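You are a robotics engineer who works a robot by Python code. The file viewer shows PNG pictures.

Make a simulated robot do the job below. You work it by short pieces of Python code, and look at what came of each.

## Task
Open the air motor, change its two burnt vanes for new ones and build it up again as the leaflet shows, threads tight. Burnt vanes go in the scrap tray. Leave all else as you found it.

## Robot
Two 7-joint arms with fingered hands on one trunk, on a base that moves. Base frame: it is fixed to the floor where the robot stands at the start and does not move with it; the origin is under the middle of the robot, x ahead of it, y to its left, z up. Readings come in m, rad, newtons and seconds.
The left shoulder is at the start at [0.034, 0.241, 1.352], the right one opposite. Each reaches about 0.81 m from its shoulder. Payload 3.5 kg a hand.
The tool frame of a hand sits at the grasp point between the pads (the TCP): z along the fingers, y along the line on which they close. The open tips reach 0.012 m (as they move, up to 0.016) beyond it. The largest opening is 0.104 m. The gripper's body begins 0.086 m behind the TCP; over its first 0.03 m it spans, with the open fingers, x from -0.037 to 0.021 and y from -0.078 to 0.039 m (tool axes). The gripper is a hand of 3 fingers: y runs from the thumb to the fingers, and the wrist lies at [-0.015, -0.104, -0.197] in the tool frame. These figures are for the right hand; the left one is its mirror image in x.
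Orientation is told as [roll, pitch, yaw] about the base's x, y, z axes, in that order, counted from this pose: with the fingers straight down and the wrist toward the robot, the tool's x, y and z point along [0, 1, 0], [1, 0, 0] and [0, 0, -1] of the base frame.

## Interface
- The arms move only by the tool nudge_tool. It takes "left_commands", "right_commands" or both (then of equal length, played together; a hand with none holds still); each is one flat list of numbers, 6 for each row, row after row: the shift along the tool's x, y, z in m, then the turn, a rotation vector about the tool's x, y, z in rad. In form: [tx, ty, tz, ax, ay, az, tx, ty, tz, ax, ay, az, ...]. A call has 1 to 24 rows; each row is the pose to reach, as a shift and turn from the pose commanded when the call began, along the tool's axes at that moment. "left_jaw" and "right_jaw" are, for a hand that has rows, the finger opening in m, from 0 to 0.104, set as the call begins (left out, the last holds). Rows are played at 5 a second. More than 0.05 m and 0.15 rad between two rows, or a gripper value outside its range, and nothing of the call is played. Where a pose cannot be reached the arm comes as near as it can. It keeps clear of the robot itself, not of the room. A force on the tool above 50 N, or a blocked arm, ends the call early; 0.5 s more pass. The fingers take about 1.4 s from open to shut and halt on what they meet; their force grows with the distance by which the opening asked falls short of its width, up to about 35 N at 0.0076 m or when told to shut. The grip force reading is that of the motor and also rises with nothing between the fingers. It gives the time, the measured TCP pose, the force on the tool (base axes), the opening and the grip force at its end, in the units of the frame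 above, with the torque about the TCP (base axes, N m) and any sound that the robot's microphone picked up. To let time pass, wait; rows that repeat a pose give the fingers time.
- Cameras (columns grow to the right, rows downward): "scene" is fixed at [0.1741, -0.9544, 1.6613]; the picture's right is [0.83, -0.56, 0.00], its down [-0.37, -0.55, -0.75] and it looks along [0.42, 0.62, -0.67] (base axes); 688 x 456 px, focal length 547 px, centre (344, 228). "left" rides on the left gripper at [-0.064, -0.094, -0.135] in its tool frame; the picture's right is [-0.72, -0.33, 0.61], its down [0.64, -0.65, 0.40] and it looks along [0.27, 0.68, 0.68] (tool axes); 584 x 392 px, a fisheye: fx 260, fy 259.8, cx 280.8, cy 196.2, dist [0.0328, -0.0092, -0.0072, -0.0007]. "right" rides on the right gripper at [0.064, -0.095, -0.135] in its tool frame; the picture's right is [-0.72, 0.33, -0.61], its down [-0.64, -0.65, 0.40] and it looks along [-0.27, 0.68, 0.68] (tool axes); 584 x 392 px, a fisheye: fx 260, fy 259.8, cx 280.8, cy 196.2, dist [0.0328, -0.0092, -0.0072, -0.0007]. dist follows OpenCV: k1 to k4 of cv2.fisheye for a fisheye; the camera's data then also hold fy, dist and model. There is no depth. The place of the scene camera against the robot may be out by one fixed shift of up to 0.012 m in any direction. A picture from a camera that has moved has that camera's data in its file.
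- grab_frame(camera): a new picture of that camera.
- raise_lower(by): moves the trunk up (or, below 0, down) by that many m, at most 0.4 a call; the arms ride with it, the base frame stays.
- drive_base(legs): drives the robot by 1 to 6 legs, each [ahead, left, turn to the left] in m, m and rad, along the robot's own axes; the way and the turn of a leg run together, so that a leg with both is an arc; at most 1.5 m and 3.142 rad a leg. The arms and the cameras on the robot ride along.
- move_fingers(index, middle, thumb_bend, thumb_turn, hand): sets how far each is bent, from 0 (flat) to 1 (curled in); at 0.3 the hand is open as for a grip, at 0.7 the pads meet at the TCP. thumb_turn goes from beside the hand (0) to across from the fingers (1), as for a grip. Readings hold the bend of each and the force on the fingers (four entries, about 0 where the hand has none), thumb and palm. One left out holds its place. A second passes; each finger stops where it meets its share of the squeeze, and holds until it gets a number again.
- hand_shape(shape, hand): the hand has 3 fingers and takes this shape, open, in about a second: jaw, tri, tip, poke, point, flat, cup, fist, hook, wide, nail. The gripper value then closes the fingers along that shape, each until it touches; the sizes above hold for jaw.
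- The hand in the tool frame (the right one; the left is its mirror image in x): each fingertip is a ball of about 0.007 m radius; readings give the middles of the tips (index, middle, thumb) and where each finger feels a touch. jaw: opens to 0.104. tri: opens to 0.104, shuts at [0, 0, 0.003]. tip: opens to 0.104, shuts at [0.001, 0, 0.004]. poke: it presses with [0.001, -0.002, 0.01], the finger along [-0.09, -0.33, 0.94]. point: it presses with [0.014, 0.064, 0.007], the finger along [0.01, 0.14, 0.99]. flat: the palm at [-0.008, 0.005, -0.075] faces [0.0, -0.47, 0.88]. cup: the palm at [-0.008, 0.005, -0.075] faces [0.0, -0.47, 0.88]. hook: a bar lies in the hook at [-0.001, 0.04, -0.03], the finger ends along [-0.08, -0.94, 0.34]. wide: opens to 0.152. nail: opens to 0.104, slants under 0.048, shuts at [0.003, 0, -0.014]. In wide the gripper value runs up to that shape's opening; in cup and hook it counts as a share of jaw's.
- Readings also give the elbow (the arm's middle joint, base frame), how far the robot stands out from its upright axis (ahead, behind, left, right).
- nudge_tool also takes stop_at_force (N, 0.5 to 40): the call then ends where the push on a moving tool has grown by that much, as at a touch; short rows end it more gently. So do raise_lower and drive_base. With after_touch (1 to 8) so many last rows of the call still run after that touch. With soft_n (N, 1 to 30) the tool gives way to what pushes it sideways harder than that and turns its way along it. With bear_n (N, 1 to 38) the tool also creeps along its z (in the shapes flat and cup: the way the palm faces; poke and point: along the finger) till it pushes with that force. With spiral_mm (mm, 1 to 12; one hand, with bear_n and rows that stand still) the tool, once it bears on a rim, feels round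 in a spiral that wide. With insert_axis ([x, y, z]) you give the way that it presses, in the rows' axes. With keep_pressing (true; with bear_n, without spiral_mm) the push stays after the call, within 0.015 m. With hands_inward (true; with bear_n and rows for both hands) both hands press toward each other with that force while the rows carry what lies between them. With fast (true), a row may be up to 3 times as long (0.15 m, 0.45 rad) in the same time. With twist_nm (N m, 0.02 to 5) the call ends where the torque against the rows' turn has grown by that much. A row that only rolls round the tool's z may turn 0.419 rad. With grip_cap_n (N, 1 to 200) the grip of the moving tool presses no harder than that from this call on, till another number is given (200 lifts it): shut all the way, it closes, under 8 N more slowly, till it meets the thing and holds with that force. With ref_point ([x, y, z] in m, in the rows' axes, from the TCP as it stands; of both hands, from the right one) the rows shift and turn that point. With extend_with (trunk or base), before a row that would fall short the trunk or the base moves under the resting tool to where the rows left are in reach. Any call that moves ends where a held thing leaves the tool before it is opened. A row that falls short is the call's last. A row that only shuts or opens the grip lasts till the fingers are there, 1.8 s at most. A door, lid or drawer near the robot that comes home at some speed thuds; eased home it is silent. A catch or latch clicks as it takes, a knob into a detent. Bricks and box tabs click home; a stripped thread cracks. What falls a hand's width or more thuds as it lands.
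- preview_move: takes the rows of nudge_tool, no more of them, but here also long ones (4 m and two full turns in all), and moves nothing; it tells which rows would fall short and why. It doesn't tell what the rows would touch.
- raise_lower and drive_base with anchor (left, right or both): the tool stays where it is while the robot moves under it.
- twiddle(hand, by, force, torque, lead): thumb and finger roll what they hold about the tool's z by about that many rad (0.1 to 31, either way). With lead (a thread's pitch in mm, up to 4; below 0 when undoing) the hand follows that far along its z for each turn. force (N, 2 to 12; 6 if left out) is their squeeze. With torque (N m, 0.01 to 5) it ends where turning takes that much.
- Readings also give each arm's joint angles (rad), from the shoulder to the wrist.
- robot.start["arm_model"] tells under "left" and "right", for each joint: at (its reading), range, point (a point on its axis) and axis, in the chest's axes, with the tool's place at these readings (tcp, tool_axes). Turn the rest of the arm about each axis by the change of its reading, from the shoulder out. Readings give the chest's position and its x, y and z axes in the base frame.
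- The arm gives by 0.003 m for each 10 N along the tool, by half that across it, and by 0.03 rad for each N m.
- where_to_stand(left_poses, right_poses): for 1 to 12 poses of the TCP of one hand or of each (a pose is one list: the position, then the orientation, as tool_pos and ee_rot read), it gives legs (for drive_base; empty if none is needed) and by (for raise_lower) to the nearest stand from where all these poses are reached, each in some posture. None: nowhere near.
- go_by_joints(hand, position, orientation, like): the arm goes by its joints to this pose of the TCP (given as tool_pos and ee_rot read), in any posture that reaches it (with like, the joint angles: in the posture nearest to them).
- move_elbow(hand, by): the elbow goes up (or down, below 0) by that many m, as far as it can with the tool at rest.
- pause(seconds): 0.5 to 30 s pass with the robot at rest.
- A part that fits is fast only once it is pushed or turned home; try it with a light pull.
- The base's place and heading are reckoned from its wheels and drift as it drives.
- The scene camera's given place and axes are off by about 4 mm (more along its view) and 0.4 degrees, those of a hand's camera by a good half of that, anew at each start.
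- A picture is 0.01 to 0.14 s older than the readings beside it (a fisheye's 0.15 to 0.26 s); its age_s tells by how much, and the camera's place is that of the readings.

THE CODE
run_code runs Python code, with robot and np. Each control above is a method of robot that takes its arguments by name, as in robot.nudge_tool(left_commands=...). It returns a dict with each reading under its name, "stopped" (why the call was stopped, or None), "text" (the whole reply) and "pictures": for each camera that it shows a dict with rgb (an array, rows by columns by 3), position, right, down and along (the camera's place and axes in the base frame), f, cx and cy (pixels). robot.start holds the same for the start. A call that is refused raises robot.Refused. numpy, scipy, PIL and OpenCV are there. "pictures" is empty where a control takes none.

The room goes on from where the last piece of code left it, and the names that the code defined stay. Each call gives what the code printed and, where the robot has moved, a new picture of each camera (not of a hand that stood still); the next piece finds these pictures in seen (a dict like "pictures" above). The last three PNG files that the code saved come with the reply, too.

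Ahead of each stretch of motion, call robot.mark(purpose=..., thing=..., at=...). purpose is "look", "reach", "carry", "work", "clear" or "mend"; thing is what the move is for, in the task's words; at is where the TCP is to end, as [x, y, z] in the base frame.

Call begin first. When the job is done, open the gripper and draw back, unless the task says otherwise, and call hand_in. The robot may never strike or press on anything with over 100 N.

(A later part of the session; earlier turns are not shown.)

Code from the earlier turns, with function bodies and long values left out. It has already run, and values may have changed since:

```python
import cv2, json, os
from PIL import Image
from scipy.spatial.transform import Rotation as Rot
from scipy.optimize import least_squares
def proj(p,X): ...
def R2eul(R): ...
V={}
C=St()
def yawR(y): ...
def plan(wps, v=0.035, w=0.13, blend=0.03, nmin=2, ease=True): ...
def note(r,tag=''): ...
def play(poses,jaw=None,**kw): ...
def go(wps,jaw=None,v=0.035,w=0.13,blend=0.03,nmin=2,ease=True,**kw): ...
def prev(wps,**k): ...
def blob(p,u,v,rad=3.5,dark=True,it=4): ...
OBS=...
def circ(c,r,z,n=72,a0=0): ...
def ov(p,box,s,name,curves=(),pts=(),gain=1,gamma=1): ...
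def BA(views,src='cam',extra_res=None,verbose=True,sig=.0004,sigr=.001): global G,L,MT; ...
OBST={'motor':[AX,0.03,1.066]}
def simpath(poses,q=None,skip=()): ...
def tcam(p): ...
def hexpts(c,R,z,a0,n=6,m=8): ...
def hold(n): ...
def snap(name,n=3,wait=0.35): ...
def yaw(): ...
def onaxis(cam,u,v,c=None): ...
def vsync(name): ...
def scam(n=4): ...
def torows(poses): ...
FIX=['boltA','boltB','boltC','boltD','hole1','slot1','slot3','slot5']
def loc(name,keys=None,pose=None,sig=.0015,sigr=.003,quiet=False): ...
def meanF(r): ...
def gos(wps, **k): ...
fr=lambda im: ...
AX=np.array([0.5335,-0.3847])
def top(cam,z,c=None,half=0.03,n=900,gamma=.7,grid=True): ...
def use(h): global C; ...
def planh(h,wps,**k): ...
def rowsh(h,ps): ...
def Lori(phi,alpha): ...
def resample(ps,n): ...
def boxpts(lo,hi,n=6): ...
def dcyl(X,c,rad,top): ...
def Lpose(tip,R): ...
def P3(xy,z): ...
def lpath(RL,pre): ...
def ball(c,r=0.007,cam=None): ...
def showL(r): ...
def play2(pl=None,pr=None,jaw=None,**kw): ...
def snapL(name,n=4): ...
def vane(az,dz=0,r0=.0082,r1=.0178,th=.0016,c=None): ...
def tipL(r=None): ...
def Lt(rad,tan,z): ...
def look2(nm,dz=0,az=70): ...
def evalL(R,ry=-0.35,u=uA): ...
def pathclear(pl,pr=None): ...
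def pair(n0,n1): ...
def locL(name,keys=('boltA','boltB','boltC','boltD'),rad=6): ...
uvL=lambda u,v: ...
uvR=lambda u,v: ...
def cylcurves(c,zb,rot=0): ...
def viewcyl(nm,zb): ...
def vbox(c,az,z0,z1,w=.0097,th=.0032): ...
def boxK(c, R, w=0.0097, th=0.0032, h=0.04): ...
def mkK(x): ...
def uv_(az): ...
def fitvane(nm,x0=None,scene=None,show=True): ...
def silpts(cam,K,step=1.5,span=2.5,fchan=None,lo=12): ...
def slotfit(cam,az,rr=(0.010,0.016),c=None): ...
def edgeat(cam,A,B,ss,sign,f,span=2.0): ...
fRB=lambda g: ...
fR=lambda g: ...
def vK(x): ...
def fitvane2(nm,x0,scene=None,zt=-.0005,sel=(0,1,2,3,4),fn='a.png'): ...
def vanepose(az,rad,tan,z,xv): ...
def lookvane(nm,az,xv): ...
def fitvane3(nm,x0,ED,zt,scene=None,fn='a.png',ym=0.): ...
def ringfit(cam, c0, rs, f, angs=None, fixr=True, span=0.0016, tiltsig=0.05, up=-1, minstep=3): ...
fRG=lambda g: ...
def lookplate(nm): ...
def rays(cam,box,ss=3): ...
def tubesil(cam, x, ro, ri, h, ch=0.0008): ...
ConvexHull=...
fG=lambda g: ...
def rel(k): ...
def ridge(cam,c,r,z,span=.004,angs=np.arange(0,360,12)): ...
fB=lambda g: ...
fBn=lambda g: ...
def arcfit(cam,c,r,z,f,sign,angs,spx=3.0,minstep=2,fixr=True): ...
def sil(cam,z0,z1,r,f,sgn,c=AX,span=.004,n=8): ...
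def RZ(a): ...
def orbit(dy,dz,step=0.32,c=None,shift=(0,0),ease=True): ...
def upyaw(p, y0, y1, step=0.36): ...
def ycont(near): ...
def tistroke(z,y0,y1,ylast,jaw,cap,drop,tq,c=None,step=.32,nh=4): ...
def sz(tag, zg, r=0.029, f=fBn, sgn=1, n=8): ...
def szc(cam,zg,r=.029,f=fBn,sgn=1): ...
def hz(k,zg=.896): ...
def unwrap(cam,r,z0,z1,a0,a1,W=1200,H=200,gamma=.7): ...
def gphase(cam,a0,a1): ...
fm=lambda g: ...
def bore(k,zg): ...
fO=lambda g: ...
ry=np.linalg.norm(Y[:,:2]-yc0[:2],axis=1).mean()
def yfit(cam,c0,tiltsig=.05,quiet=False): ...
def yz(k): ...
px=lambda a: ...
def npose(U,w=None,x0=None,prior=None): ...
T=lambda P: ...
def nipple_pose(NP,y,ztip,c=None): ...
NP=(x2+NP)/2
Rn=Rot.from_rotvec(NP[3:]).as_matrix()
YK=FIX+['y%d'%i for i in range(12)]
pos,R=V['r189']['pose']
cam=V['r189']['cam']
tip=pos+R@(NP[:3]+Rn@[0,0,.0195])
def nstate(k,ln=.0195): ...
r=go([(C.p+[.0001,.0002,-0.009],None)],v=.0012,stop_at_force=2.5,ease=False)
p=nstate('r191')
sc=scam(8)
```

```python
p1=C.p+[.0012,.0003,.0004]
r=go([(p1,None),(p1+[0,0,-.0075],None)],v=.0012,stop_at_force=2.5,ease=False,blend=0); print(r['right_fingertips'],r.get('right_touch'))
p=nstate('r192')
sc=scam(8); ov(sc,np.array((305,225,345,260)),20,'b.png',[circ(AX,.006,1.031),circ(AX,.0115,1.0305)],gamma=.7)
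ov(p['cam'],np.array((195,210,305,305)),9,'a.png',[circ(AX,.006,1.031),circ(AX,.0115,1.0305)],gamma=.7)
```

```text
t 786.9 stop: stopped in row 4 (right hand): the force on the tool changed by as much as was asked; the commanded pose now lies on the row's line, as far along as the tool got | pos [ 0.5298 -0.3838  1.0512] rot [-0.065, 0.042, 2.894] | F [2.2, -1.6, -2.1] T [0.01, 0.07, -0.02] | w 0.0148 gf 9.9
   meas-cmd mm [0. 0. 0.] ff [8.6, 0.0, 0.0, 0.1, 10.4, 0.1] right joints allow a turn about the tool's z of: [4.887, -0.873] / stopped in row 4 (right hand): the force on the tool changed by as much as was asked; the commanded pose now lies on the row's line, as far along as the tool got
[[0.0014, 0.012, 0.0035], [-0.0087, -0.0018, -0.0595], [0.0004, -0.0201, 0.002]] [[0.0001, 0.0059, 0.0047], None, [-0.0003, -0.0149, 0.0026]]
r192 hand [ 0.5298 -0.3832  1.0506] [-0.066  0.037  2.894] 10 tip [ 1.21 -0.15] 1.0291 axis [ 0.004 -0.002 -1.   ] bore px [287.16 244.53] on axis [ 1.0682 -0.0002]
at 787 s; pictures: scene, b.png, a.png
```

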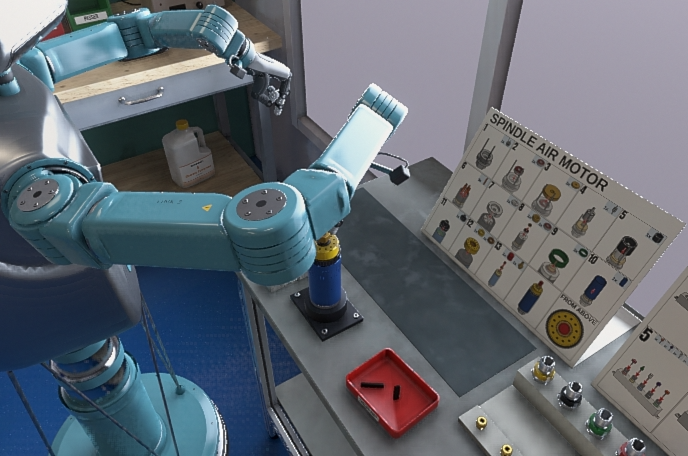

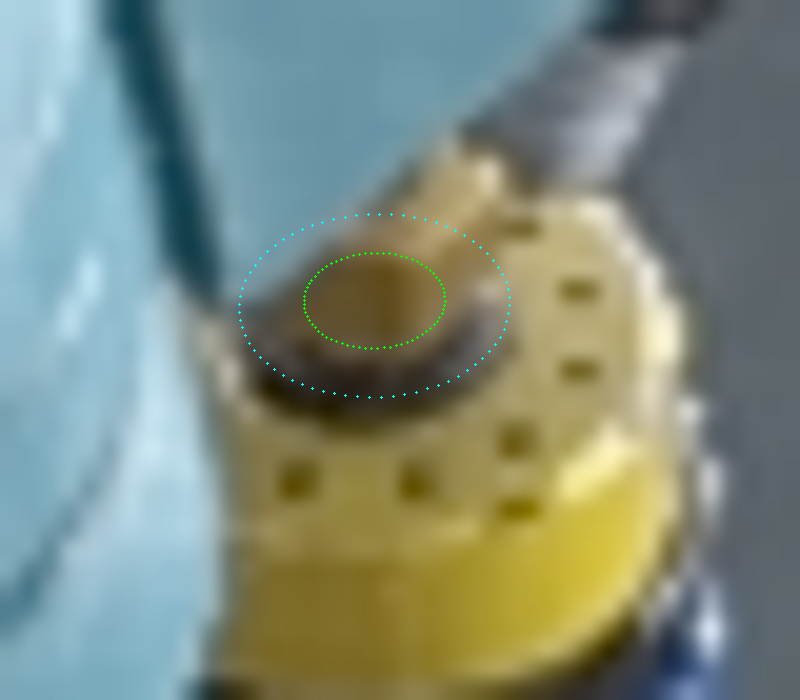

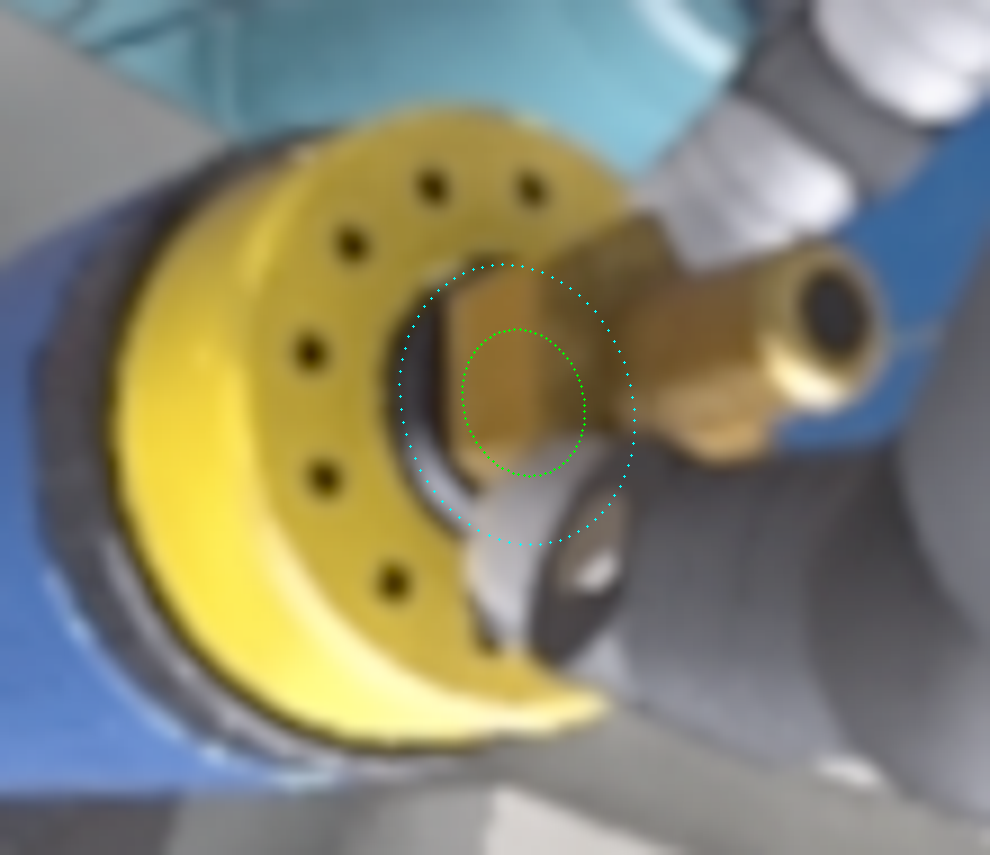

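```python
vsync('r192')
ps=orbit(-4.6,-0.0017,0.143,shift=(.0003,-.0002)); ps+=[ps[-1]]*2; print(len(ps))
pr=robot.preview_move(right_commands=torows(ps[::2])); print(pr['text'][:200])
r=play(ps,twist_nm=0.12); print(meanF(r),r['right_fingertips'])
p=nstate('r193')
ov(p['cam'],np.array((205,200,315,295)),9,'a.png',[circ(AX,.006,1.031),circ(AX,.0115,1.0305)],gamma=.7)
```

```text
36
every row is in reach
right fingertips at the last pose, as now bent (base frame): [[0.531, -0.4, 1.046], [0.526, -0.387, 1.11], [0.534, -0.368, 1.048]]
t 792.0 stop: None | pos [ 0.5372 -0.3864  1.0508] rot [-0.065, 0.026, -0.385] | F [0.2, -2.0, -2.4] T [0.0, 0.01, 0.02] | w 0.0151 gf 10.4
   meas-cmd mm [-0.   0.5  1.4] ff [9.4, 0.0, 0.0, 0.0, 8.8, 0.0] right joints allow a turn about the tool's z of: [1.92, -4.014]
t 794.7 stop: None | pos [ 0.5317 -0.3875  1.0505] rot [-0.057, 0.033, -1.706] | F [-0.3, 0.4, 0.2] T [-0.01, -0.05, 0.04] | w 0.0155 gf 10.1
   meas-cmd mm [-1.   1.2  1.6] ff [9.7, 0.0, 0.0, 0.0, 9.5, 0.0] right joints allow a turn about the tool's z of: [0.698, -5.411]
[ 0.19 -0.52 -0.02] [[0.0014, 0.012, 0.0035], [-0.0087, -0.0018, -0.0595], [0.0016, -0.0202, 0.0015]]
r193 hand [ 0.5321 -0.3881  1.0501] [-0.057  0.034 -1.706] 10 tip [-0.07  1.55] 1.0287 axis [ 0.01  0.   -1.  ] bore px [286.48 243.43] on axis [ 1.0674 -0.    ]
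at 795 s; pictures: scene, right, a.png
```

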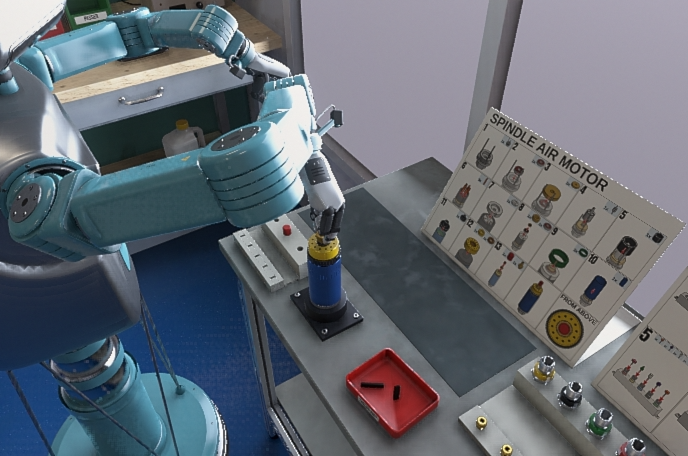

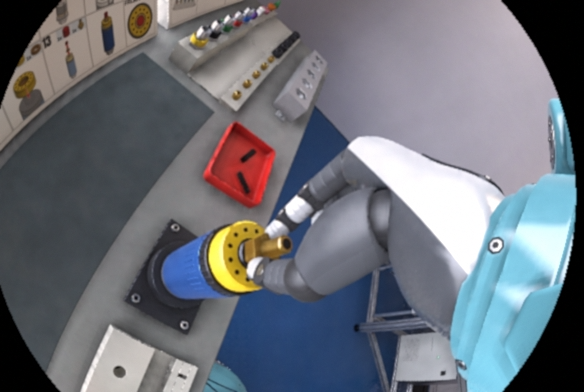

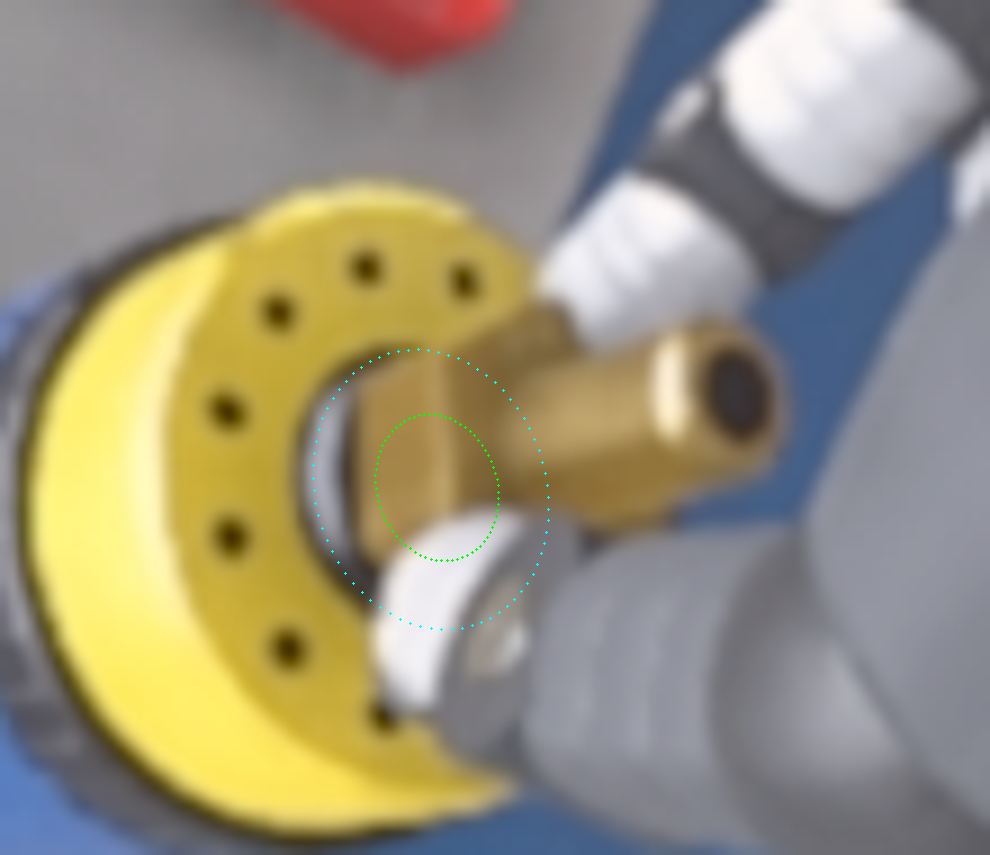

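```python
vsync('r193')
Y0=-1.706+5*np.pi/3-0.02; Y1=Y0-5*np.pi/3
def nstroke(z,ylast,cap=10,tq=0.1,drop=.0011,y0=None,y1=None):
    y0=Y0 if y0 is None else y0; y1=Y1 if y1 is None else y1
    r=play(hold(2)+upyaw((AX[0],AX[1],z),ycont(ylast),y0,.34),jaw=0.04)
    ps=hold(4)+upyaw((AX[0],AX[1],z-drop),y0,y1,.32); ps+=[ps[-1]]*2
    r=play(ps,jaw=0.0,grip_cap_n=cap,twist_nm=tq); print('   mean F',meanF(r),r['right_fingertips']); return r
def ntop(k,zg):
    p=snap(k,wait=0.05,n=4); loc(k,YK,sigr=.005,quiet=True); cam=p['cam']
    u=blob(p,*proj(cam,np.r_[AX,zg]),5); z=onaxis(cam,*u); print(k,'hand',p['pose'][0],R2eul(p['pose'][1]).round(3),'top',np.round(z,4)); return z[0]
r=nstroke(1.046,-1.706)
zt=ntop('r194',1.0662)
ov(V['r194']['cam'],np.array((205,200,315,295)),9,'a.png',[hexpts(AX,.0125,zt-.0208,yaw()+np.pi/2)],gamma=.7)
```

```text
t 800.1 stop: None | pos [ 0.5325 -0.3849  1.0451] rot [-0.007, -0.002, -2.767] | F [0.0, -0.5, -0.9] T [0.01, 0.02, 0.02] | w 0.0419 gf 0.0
   meas-cmd mm [-1.  -0.2 -0.9] ff [0.0, 0.0, 0.1, 0.1, 0.0, 0.1] right joints allow a turn about the tool's z of: [5.76, -0.349]
t 806.0 stop: None | pos [ 0.5333 -0.385   1.0442] rot [0.002, 0.003, -1.717] | F [-2.3, -2.4, 2.9] T [-0.04, 0.0, 0.01] | w 0.0151 gf 10.3
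   meas-cmd mm [-0.2 -0.3 -0.7] ff [10.7, 0.1, 0.1, 0.0, 8.6, 0.1] right joints allow a turn about the tool's z of: [0.524, -5.585]
   mean F [-2.46 -1.45  1.17] [[0.0017, 0.0152, 0.0045], [-0.008, -0.0031, -0.0588], [0.0001, -0.0161, 0.003]]
r194 hand [ 0.5333 -0.385   1.0452] [ 0.003  0.006 -1.714] top [1.0663 0.0002]
at 806 s; pictures: scene, right, a.png
```

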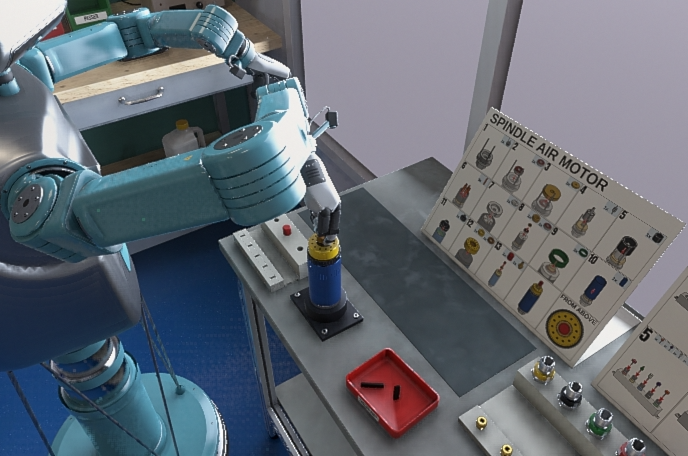

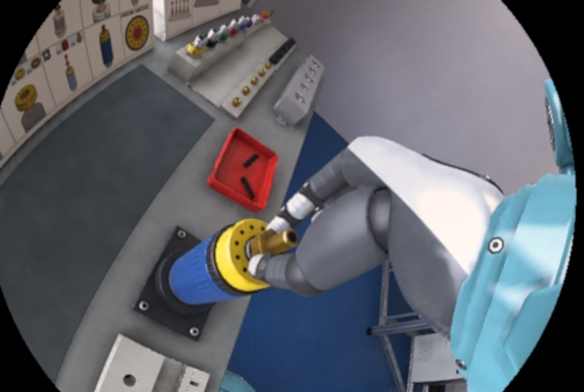

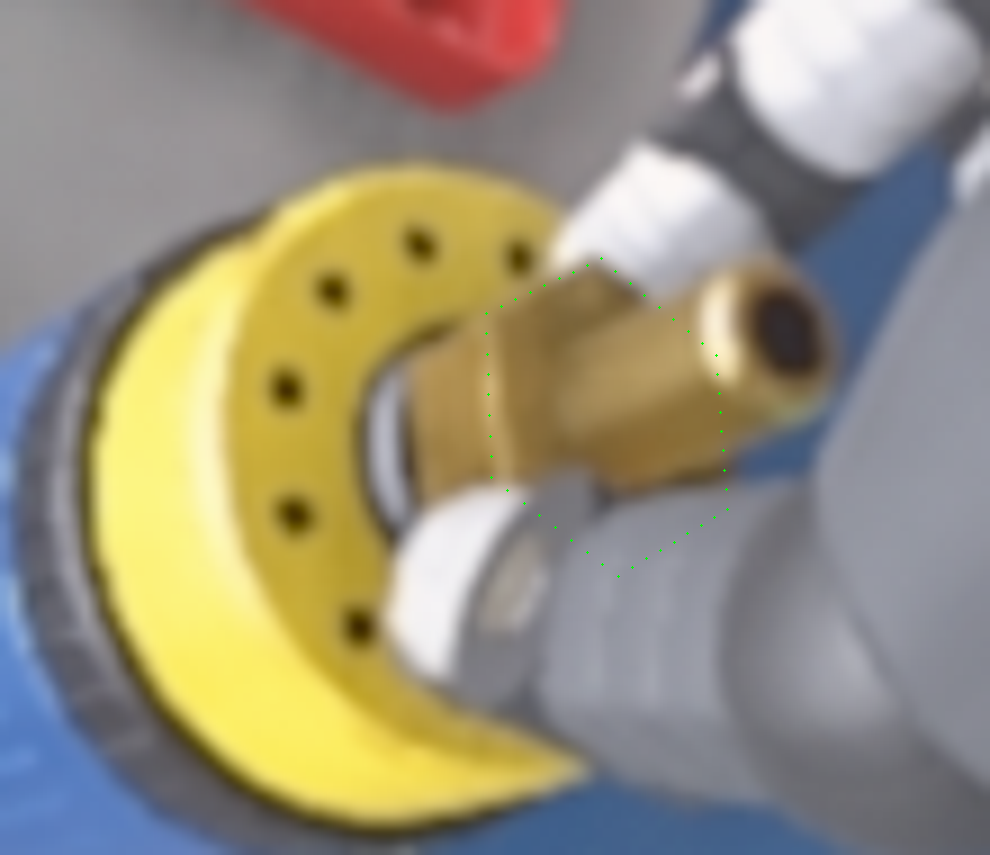

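```python
for k in ('r9','r10','r11'):
    u=blob(V[k],*proj(V[k]['cam'],np.r_[AX,1.0628]),5); print(k,np.round(onaxis(V[k]['cam'],*u),4))
for i in range(2):
    r=nstroke(max(zt-.0208+.0003,1.0435),Y1)
    zt=ntop('r195'+'ab'[i],zt-.0011)
    if r['stopped']: break
k='r195'+'ab'[i]
ov(V[k]['cam'],np.array((205,200,315,295)),9,'a.png',[hexpts(AX,.0125,zt-.0208,yaw()+np.pi/2)],gamma=.7)
```

```text
r9 [1.0624 0.0001]
r10 [1.0629 0.0004]
r11 [1.0629 0.0014]
t 811.4 stop: None | pos [ 0.5332 -0.385   1.0445] rot [-0.001, 0.002, -2.768] | F [-0.9, -0.2, 0.6] T [0.01, -0.01, 0.0] | w 0.0402 gf 0.0
   meas-cmd mm [-0.3 -0.3 -1.3] ff [0.0, 0.0, 0.1, 0.0, 0.1, 0.0] right joints allow a turn about the tool's z of: [5.76, -0.349]
t 817.4 stop: None | pos [ 0.533  -0.3849  1.0441] rot [-0.002, 0.0, -1.721] | F [-0.9, 0.2, 0.6] T [-0.03, 0.0, 0.03] | w 0.0173 gf 9.8
   meas-cmd mm [-0.5 -0.2 -0.6] ff [9.2, 0.0, 0.0, 0.0, 9.1, 0.0] right joints allow a turn about the tool's z of: [0.524, -5.585]
   mean F [ 0.12 -0.15 -0.05] [[-0.0002, 0.0151, 0.0039], [-0.0086, -0.0028, -0.0581], [0.0004, -0.0155, 0.0034]]
r195a hand [ 0.533  -0.3849  1.0443] [-0.005 -0.    -1.721] top [1.0653 0.    ]
t 822.8 stop: None | pos [ 0.5322 -0.3836  1.0435] rot [-0.007, -0.004, -2.769] | F [0.5, -1.0, 0.5] T [0.0, -0.02, 0.01] | w 0.0389 gf 0.0
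   meas-cmd mm [-1.3  1.1 -1.3] ff [0.0, 0.0, 0.1, 0.0, 0.0, 0.0] right joints allow a turn about the tool's z of: [5.76, -0.349]
t 828.8 stop: None | pos [ 0.5322 -0.3845  1.0437] rot [0.003, 0.003, -1.73] | F [-0.2, -3.2, 0.6] T [-0.03, -0.03, 0.02] | w 0.0182 gf 9.9
   meas-cmd mm [-1.3  0.2  0. ] ff [11.1, 0.1, 0.2, 0.1, 7.2, 0.1] right joints allow a turn about the tool's z of: [0.524, -5.585]
   mean F [-0.28 -3.47  0.36] [[0.0002, 0.0155, 0.0044], [-0.0084, -0.002, -0.0594], [0.0006, -0.0178, 0.0021]]
r195b hand [ 0.5331 -0.3852  1.0437] [-0.     0.009 -1.727] top [ 1.0643 -0.0001]
at 829 s; pictures: scene, right, a.png
```

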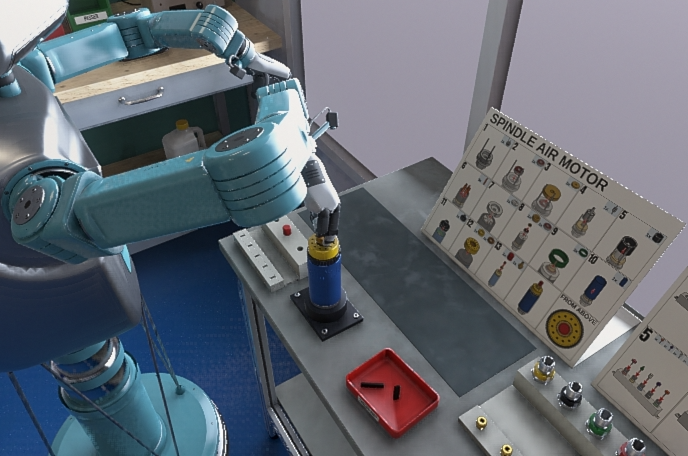

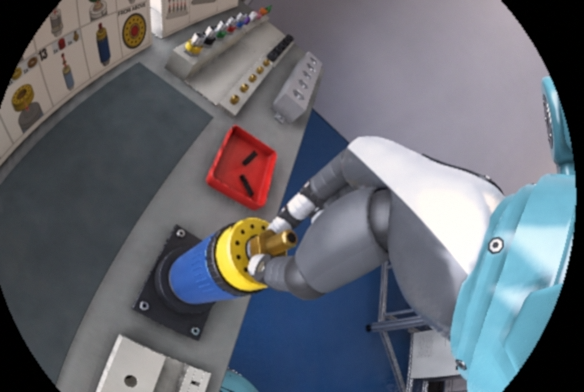

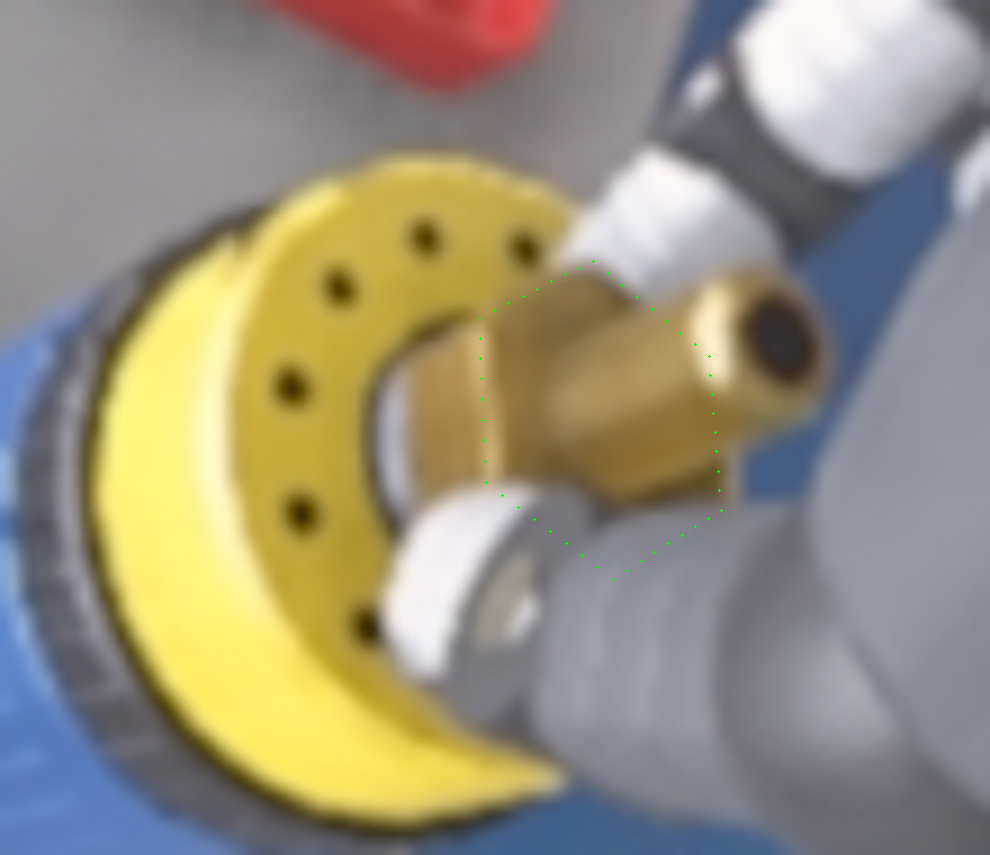

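```python
r=nstroke(1.0437,Y1,cap=14,drop=.0008)
zt=ntop('r196',zt-.001)
ov(V['r196']['cam'],np.array((205,200,315,295)),9,'a.png',[hexpts(AX,.0125,zt-.0208,yaw()+np.pi/2)],gamma=.7)
```

```text
t 834.0 stop: None | pos [ 0.5325 -0.3844  1.0442] rot [0.0, 0.0, -2.764] | F [0.3, -0.2, 1.0] T [-0.01, 0.01, 0.01] | w 0.0427 gf 0.1
   meas-cmd mm [-1.   0.3  0.5] ff [0.1, 0.0, 0.0, 0.0, 0.1, 0.0] right joints allow a turn about the tool's z of: [5.76, -0.349]
t 840.4 stop: stopped in row 23 (right hand): the torque grew by the amount asked; the commanded pose is now the measured one | pos [ 0.5341 -0.3843  1.0432] rot [0.005, 0.0, -1.563] | F [0.3, -1.5, 0.5] T [-0.01, 0.03, 0.16] | w 0.0192 gf 14.2
   meas-cmd mm [0. 0. 0.] ff [14.3, 0.0, 0.0, 0.1, 12.5, 0.1] right joints allow a turn about the tool's z of: [0.698, -5.411] / stopped in row 23 (right hand): the torque grew by the amount asked; the commanded pose is now the measured one
   mean F [ 0.3 -1.5  0.5] [[0.0006, 0.0151, 0.003], [-0.0092, -0.0017, -0.0587], [-0.0017, -0.0162, 0.002]]
r196 hand [ 0.5346 -0.385   1.0431] [ 0.    -0.003 -1.577] top [1.0633 0.0001]
at 840 s; pictures: scene, right, a.png
```

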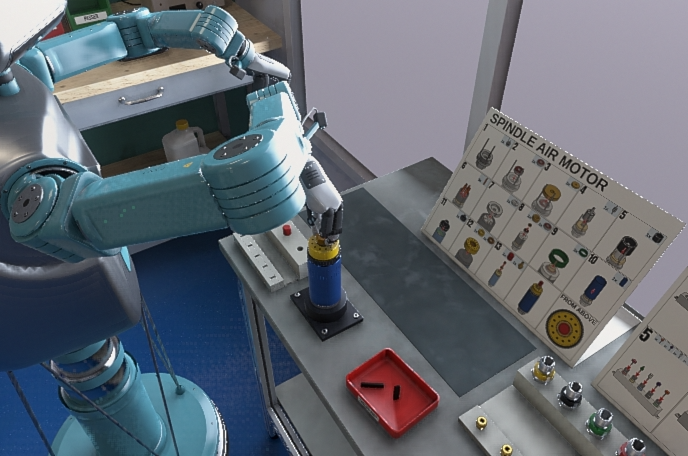

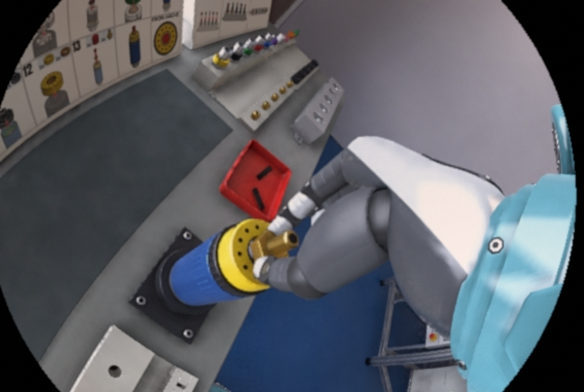

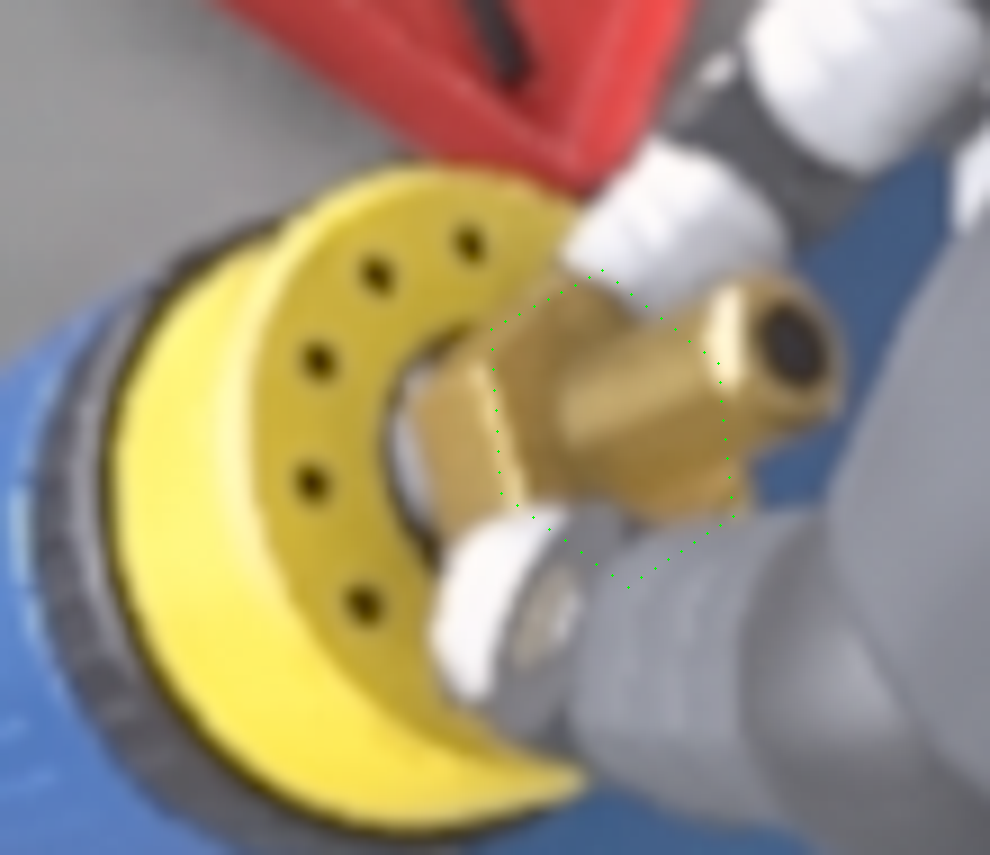

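```python
vsync('r196')
ps=hold(2)+orbit(-0.3,0.0,0.03,ease=False,shift=(-.0003,0)); ps+=[ps[-1]]*2
r=play(ps,jaw=0.0,grip_cap_n=23,twist_nm=0.1); print(meanF(r),r['right_fingertips'])
zt=ntop('r197',1.063)
Image.fromarray(np.hstack([np.array(top(V[k]['cam'],zt-.0208,half=.018,n=540)) for k in ('r196','r197','r9')])).save('a.png')
```

```text
t 842.4 stop: stopped in row 5 (right hand): the torque grew by the amount asked; the commanded pose is now the measured one | pos [ 0.5342 -0.3848  1.0437] rot [0.001, -0.004, -1.606] | F [-0.5, 0.0, 0.5] T [-0.05, -0.01, 0.2] | w 0.0156 gf 23.5
   meas-cmd mm [0. 0. 0.] ff [23.2, 0.0, 0.0, 0.1, 22.9, 0.0] right joints allow a turn about the tool's z of: [0.524, -5.411] / stopped in row 5 (right hand): the torque grew by the amount asked; the commanded pose is now the measured one
[-0.5  0.   0.5] [[0.0007, 0.0144, 0.0037], [-0.0092, -0.0017, -0.0587], [-0.003, -0.0161, 0.0016]]
r197 hand [ 0.5343 -0.3854  1.0432] [ 0.002 -0.004 -1.609] top [ 1.0631 -0.0002]
at 842 s; pictures: scene, right, a.png
```

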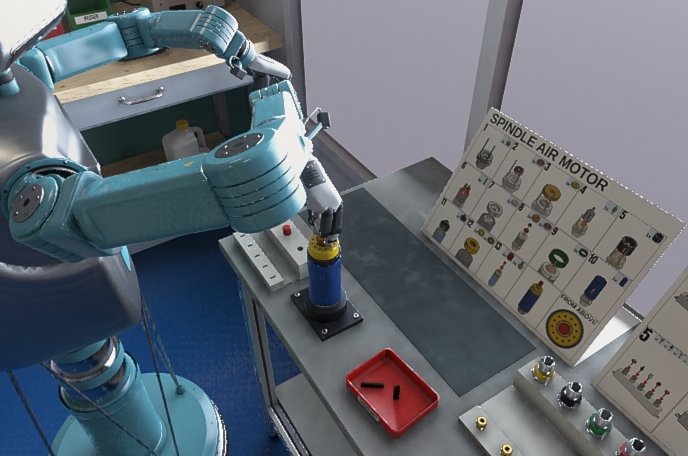

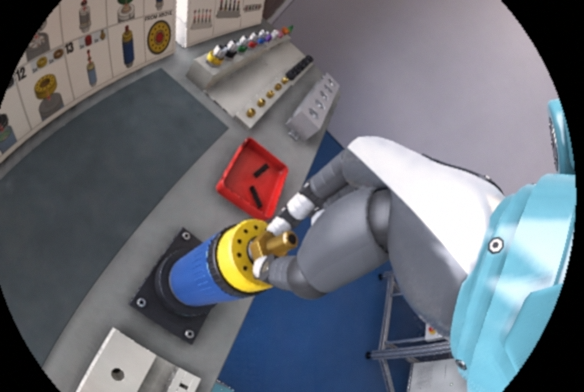

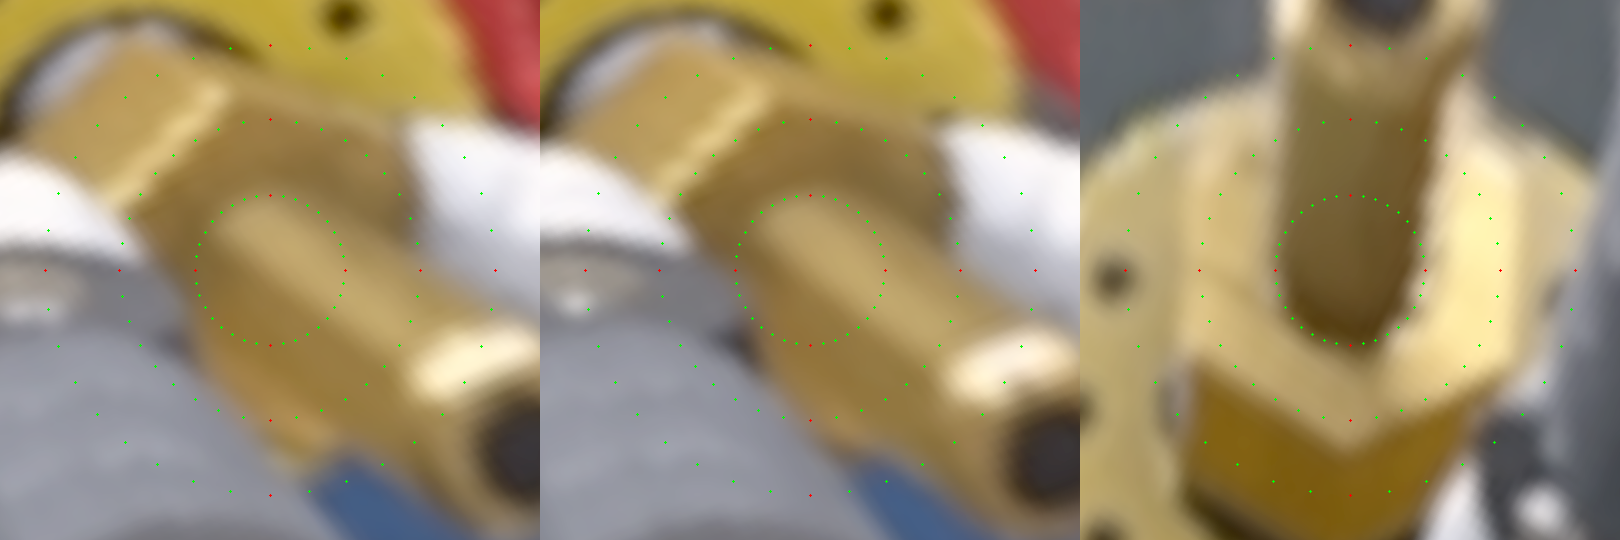

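```python
fRr=lambda g:g[...,0]-(g[...,1]+g[...,2])/2
def capsil(cam,x,r,h,ch=.0012):
    Rm=Rot.from_rotvec([x[3],x[4],0]).as_matrix()
    c=lambda rr,z:proj(cam,x[:3]+circ((0,0),rr,z,60)@Rm.T)
    pts=np.vstack([c(r,h[0]),c(r,h[1]-np.sign(h[1]-h[0])*ch),c(r-.3*ch,h[1]-np.sign(h[1]-h[0])*.3*ch),c(r-ch,h[1])]); return pts[ConvexHull(pts).vertices]
def rededge(cam,u0,v0,rad=28):
    g=cam['rgb'].astype(float); m=fRr(g)/(g.sum(2)/3+20); yy,xx=np.mgrid[:m.shape[0],:m.shape[1]]
    import scipy.ndimage as ni
    lab,n=ni.label(m>.45); l=lab[int(round(v0)),int(round(u0))]; mm=(lab==l).astype(np.uint8)
    up=cv2.resize((m*ni.binary_dilation(mm,iterations=3)).astype(np.float32),None,fx=4,fy=4,interpolation=cv2.INTER_CUBIC)
    cs,_=cv2.findContours((up>.42).astype(np.uint8),cv2.RETR_EXTERNAL,cv2.CHAIN_APPROX_NONE); c=max(cs,key=len)[:,0,:]
    return (c[::6]+.5)/4-.5
def sdist(P,poly):
    a=poly; b=np.roll(poly,-1,0); d=b-a; n=np.c_[d[:,1],-d[:,0]]/np.linalg.norm(d,axis=1)[:,None]
    return ((P[:,None]-a)*n).sum(2).max(1)
ks=['r127','r185','r186','r188','r189','r135','r166','r184']
for k in ks:
    if 'cam' not in V[k]: loc(k,quiet=True)
E={k:rededge(V[k]['cam'],*proj(V[k]['cam'],np.array([.5605,-.193,.9]))) for k in ks}
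f=lambda x:np.concatenate([sdist(E[k],capsil(V[k]['cam'],np.r_[x[:2],0,0,0],x[2],(.8905,x[3]))) for k in ks])
s=least_squares(f,[.5605,-.193,.0086,.9085],x_scale=.001,loss='soft_l1',f_scale=.3); print(s.x,np.abs(s.fun).mean())
RC=s.x[:2].copy(); RR_,RT=s.x[2:]
ims=[]
for k in ['r127','r186','r189']:
    cam=V[k]['cam']; u,v=proj(cam,np.r_[RC,.9]); h=30; box=np.array([int(u-h),int(v-h),int(u-h)+2*h,int(v-h)+2*h])
    ims.append(np.array(ov(cam,box,9,None,[circ(RC,RR_,RT),circ(RC,RR_,.8905)])))
Image.fromarray(np.hstack(ims)).save('a.png')
```

```text
[ 0.5606 -0.1951  0.0083  0.9095] 0.44287328826105166
at 842 s; pictures: a.png
```

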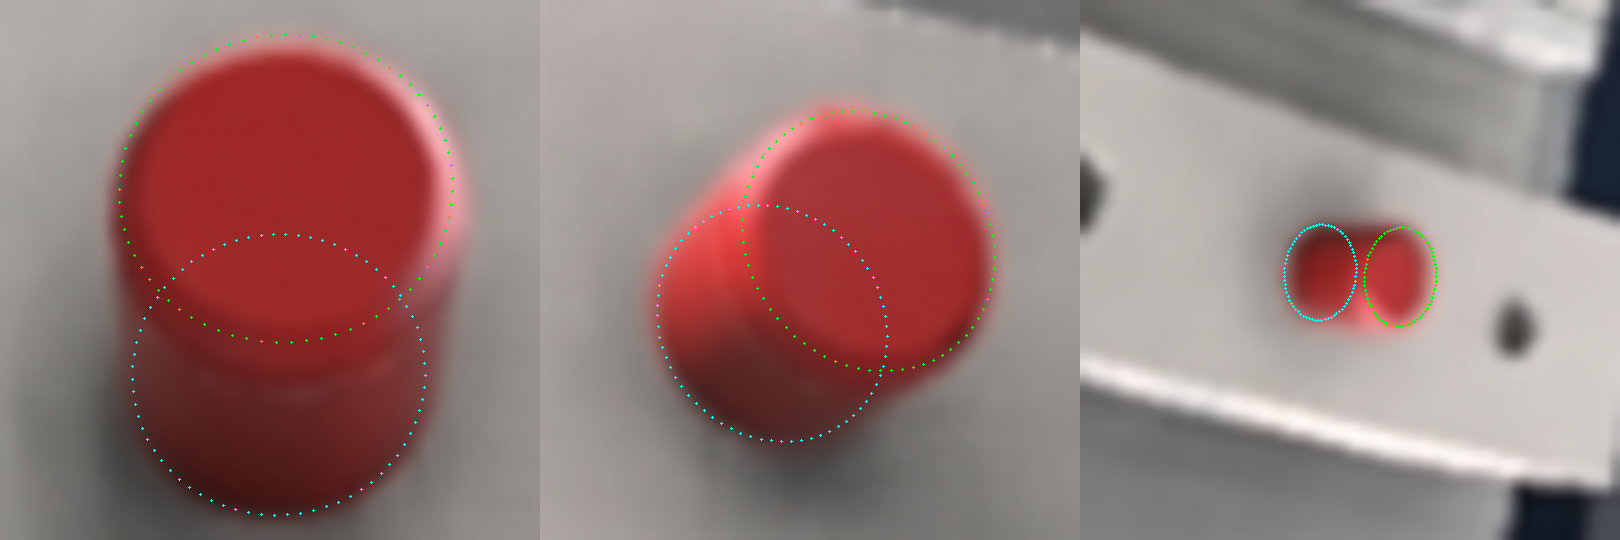

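```python
OBST['motor']=[AX,.029,1.064]; yp=-0.55; tr=RC+(yawR(yp)@np.array([0,0.0015,0]))[:2]
wpp=[(P3(AX,1.085),-1.5),(P3(AX*.5+tr*.5,1.07),-1.0),(P3(tr-[.002,.008],.985),yp),(P3(tr,.905),yp)]
print(simpath(plan(wpp)[7:])[1:]); pr=prev(wpp)
robot.mark(purpose='clear',thing='brass nipple',at=[float(AX[0]),float(AX[1]),1.085])
ps=hold(3)+plan([(P3(AX,1.07),-1.55),(P3(AX+[.001,.006],1.087),-1.4)],v=.02,blend=.015)
r=play(ps,jaw=0.042,grip_cap_n=7)
robot.mark(purpose='reach',thing='red dust cap',at=[float(tr[0]),float(tr[1]),0.905])
r=robot.hand_shape(shape='tri',hand='right'); note(r)
zt=ntop('r198',1.063)
wp=[(P3(AX*.5+tr*.5,1.07),-0.95),(P3(tr-[.002,.008],.985),yp),(P3(tr,.928),yp)]
r=gos(wp,jaw=0.038)
p=snap('r199',wait=0); loc('r199'); pos,R=p['pose']; cam=p['cam']
print('cap in tool',R.T@(P3(RC,RT)-pos),r['right_fingertips'])
ov(cam,np.array((215,205,305,295)),9,'a.png',[circ(RC,.0086,RT),circ(RC,.0086,.8905)],gamma=.8)
ov(V['r198']['cam'],np.array((170,200,310,340)),6,'b.png',[hexpts(AX,.0125,zt-.0208,np.radians(15))],gamma=.7)
```

```text
(np.float64(1.4305346256628073e-05), (np.float64(0.072), 'motor', 2))
13 rows: every row is in reach
right fingertips at the last pose, as now bent (base frame): [[0.575, -0.203, 0.901], [0.556, -0.203, 0.964], [0.548, -0.191, 0.903]]
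t 845.5 stop: None | pos [ 0.5342 -0.379   1.0868] rot [0.004, -0.004, -1.406] | F [0.4, 0.1, -0.9] T [0.01, 0.01, -0.01] | w 0.043 gf 0.1
   meas-cmd mm [-0.3 -0.3 -0.2] ff [0.0, 0.0, 0.1, 0.0, 0.1, 0.0] right joints allow a turn about the tool's z of: [0.873, -5.061]
r198 hand [ 0.5343 -0.3795  1.0861] [ 0.003 -0.003 -1.407] top [1.0631 0.0001]
t 849.4 stop: None | pos [ 0.5623 -0.1955  0.9273] rot [0.002, -0.003, -0.555] | F [1.0, -0.1, 0.4] T [0.02, 0.0, 0.02] | w 0.0388 gf 0.1
   meas-cmd mm [ 0.4  0.4 -0.7] ff [0.0, 0.0, 0.1, 0.0, 0.1, 0.1] right joints allow a turn about the tool's z of: [1.047, -1.396]
r199 vis pos [ 0.5611 -0.1951  0.9269] eul [ 0.001  -0.0029 -0.5568] vis-cmd [-0.8  0.8 -1.1] vis-meas [-1.2  0.4 -0.4] {'boltA': 0.1, 'hole1': 0.1, 'slot1': 0.2, 'slot3': 0.0, 'slot5': 0.2}
cap in tool [-0.0003 -0.0005  0.0174] [[0.0091, 0.026, 0.0044], [-0.0096, 0.0257, 0.004], [-0.0003, -0.0264, 0.0029]]
at 849 s; pictures: scene, right, a.png, b.png
```

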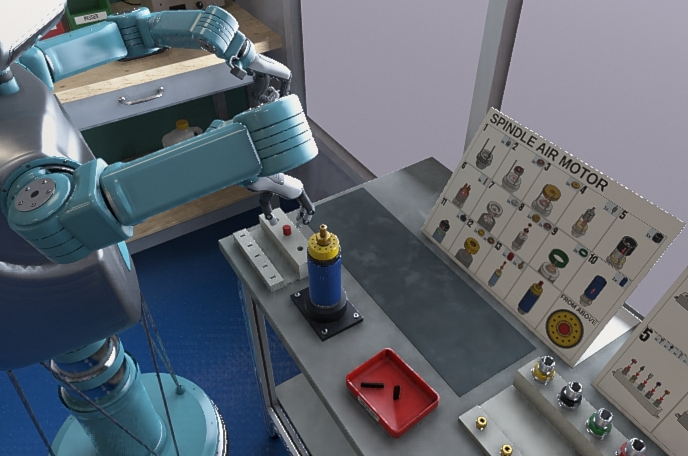

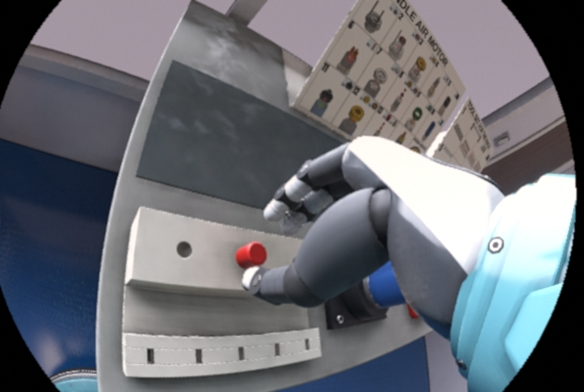

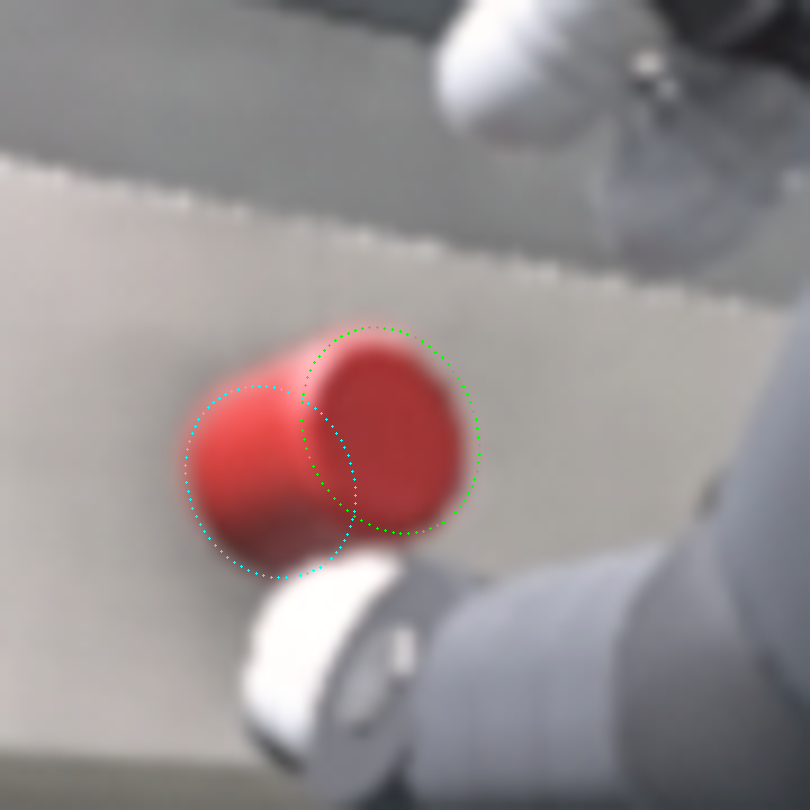

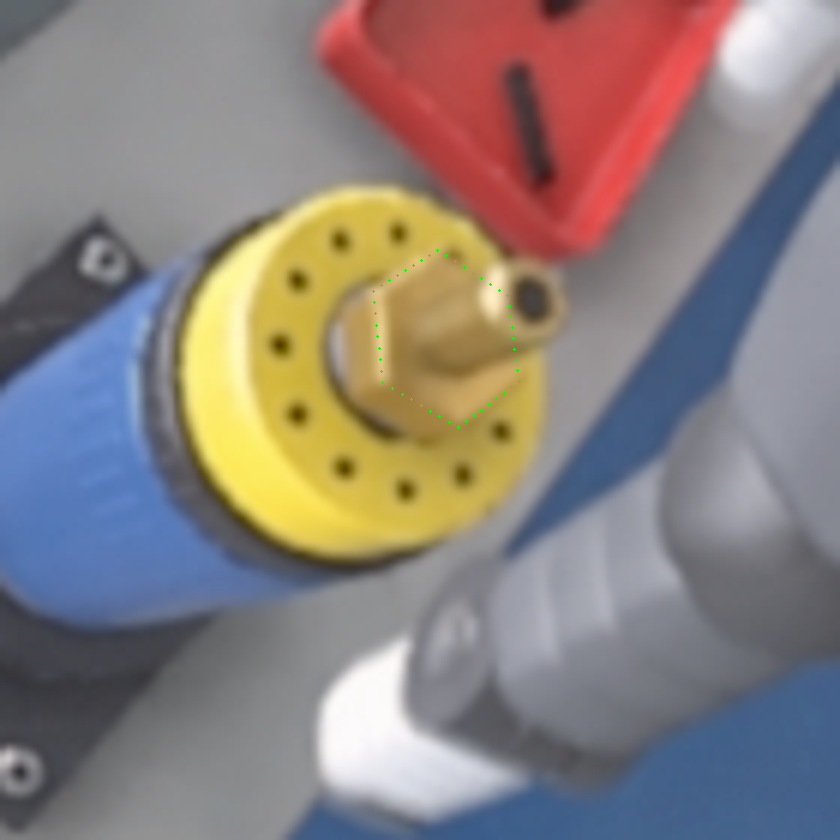

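```python
vsync('r199')
t1=C.p+yawR(yp)@np.array([-.0001,.0005,0]); t1[2]=.9052
r=gos([(t1,yp)],v=.009,jaw=0.03)
p=snap('r200',wait=0); loc('r200'); pos,R=p['pose']; cam=p['cam']; RT=.9087
print('cap in tool',R.T@(P3(RC,RT)-pos),r['right_fingertips'],r.get('right_touch'))
ov(cam,np.array((225,200,315,290)),9,'a.png',[circ(RC,.0086,RT),circ(RC,.0086,.8905)],gamma=.8)
```

```text
t 850.9 stop: None | pos [ 0.5617 -0.1978  0.9065] rot [0.002, -0.004, -0.548] | F [-0.3, -0.5, 0.1] T [0.03, 0.0, -0.02] | w 0.0312 gf 0.0
   meas-cmd mm [ 0.2 -2.3  1.3] ff [0.1, 0.0, 0.1, 0.0, 0.1, 0.0] right joints allow a turn about the tool's z of: [1.047, -1.396]
r200 vis pos [ 0.5629 -0.1967  0.9056] eul [ 0.0033 -0.004  -0.5474] vis-cmd [ 1.4 -1.2  0.4] vis-meas [ 1.2  1.1 -0.9] {'boltA': 0.2, 'hole1': 0.1, 'slot1': 0.2, 'slot3': 0.2, 'slot5': 0.2}
cap in tool [ 0.0002 -0.0028 -0.0031] [[0.0082, 0.0228, 0.0048], [-0.0092, 0.0217, 0.0039], [0.0002, -0.0224, 0.0029]] None
at 851 s; pictures: scene, right, a.png
```

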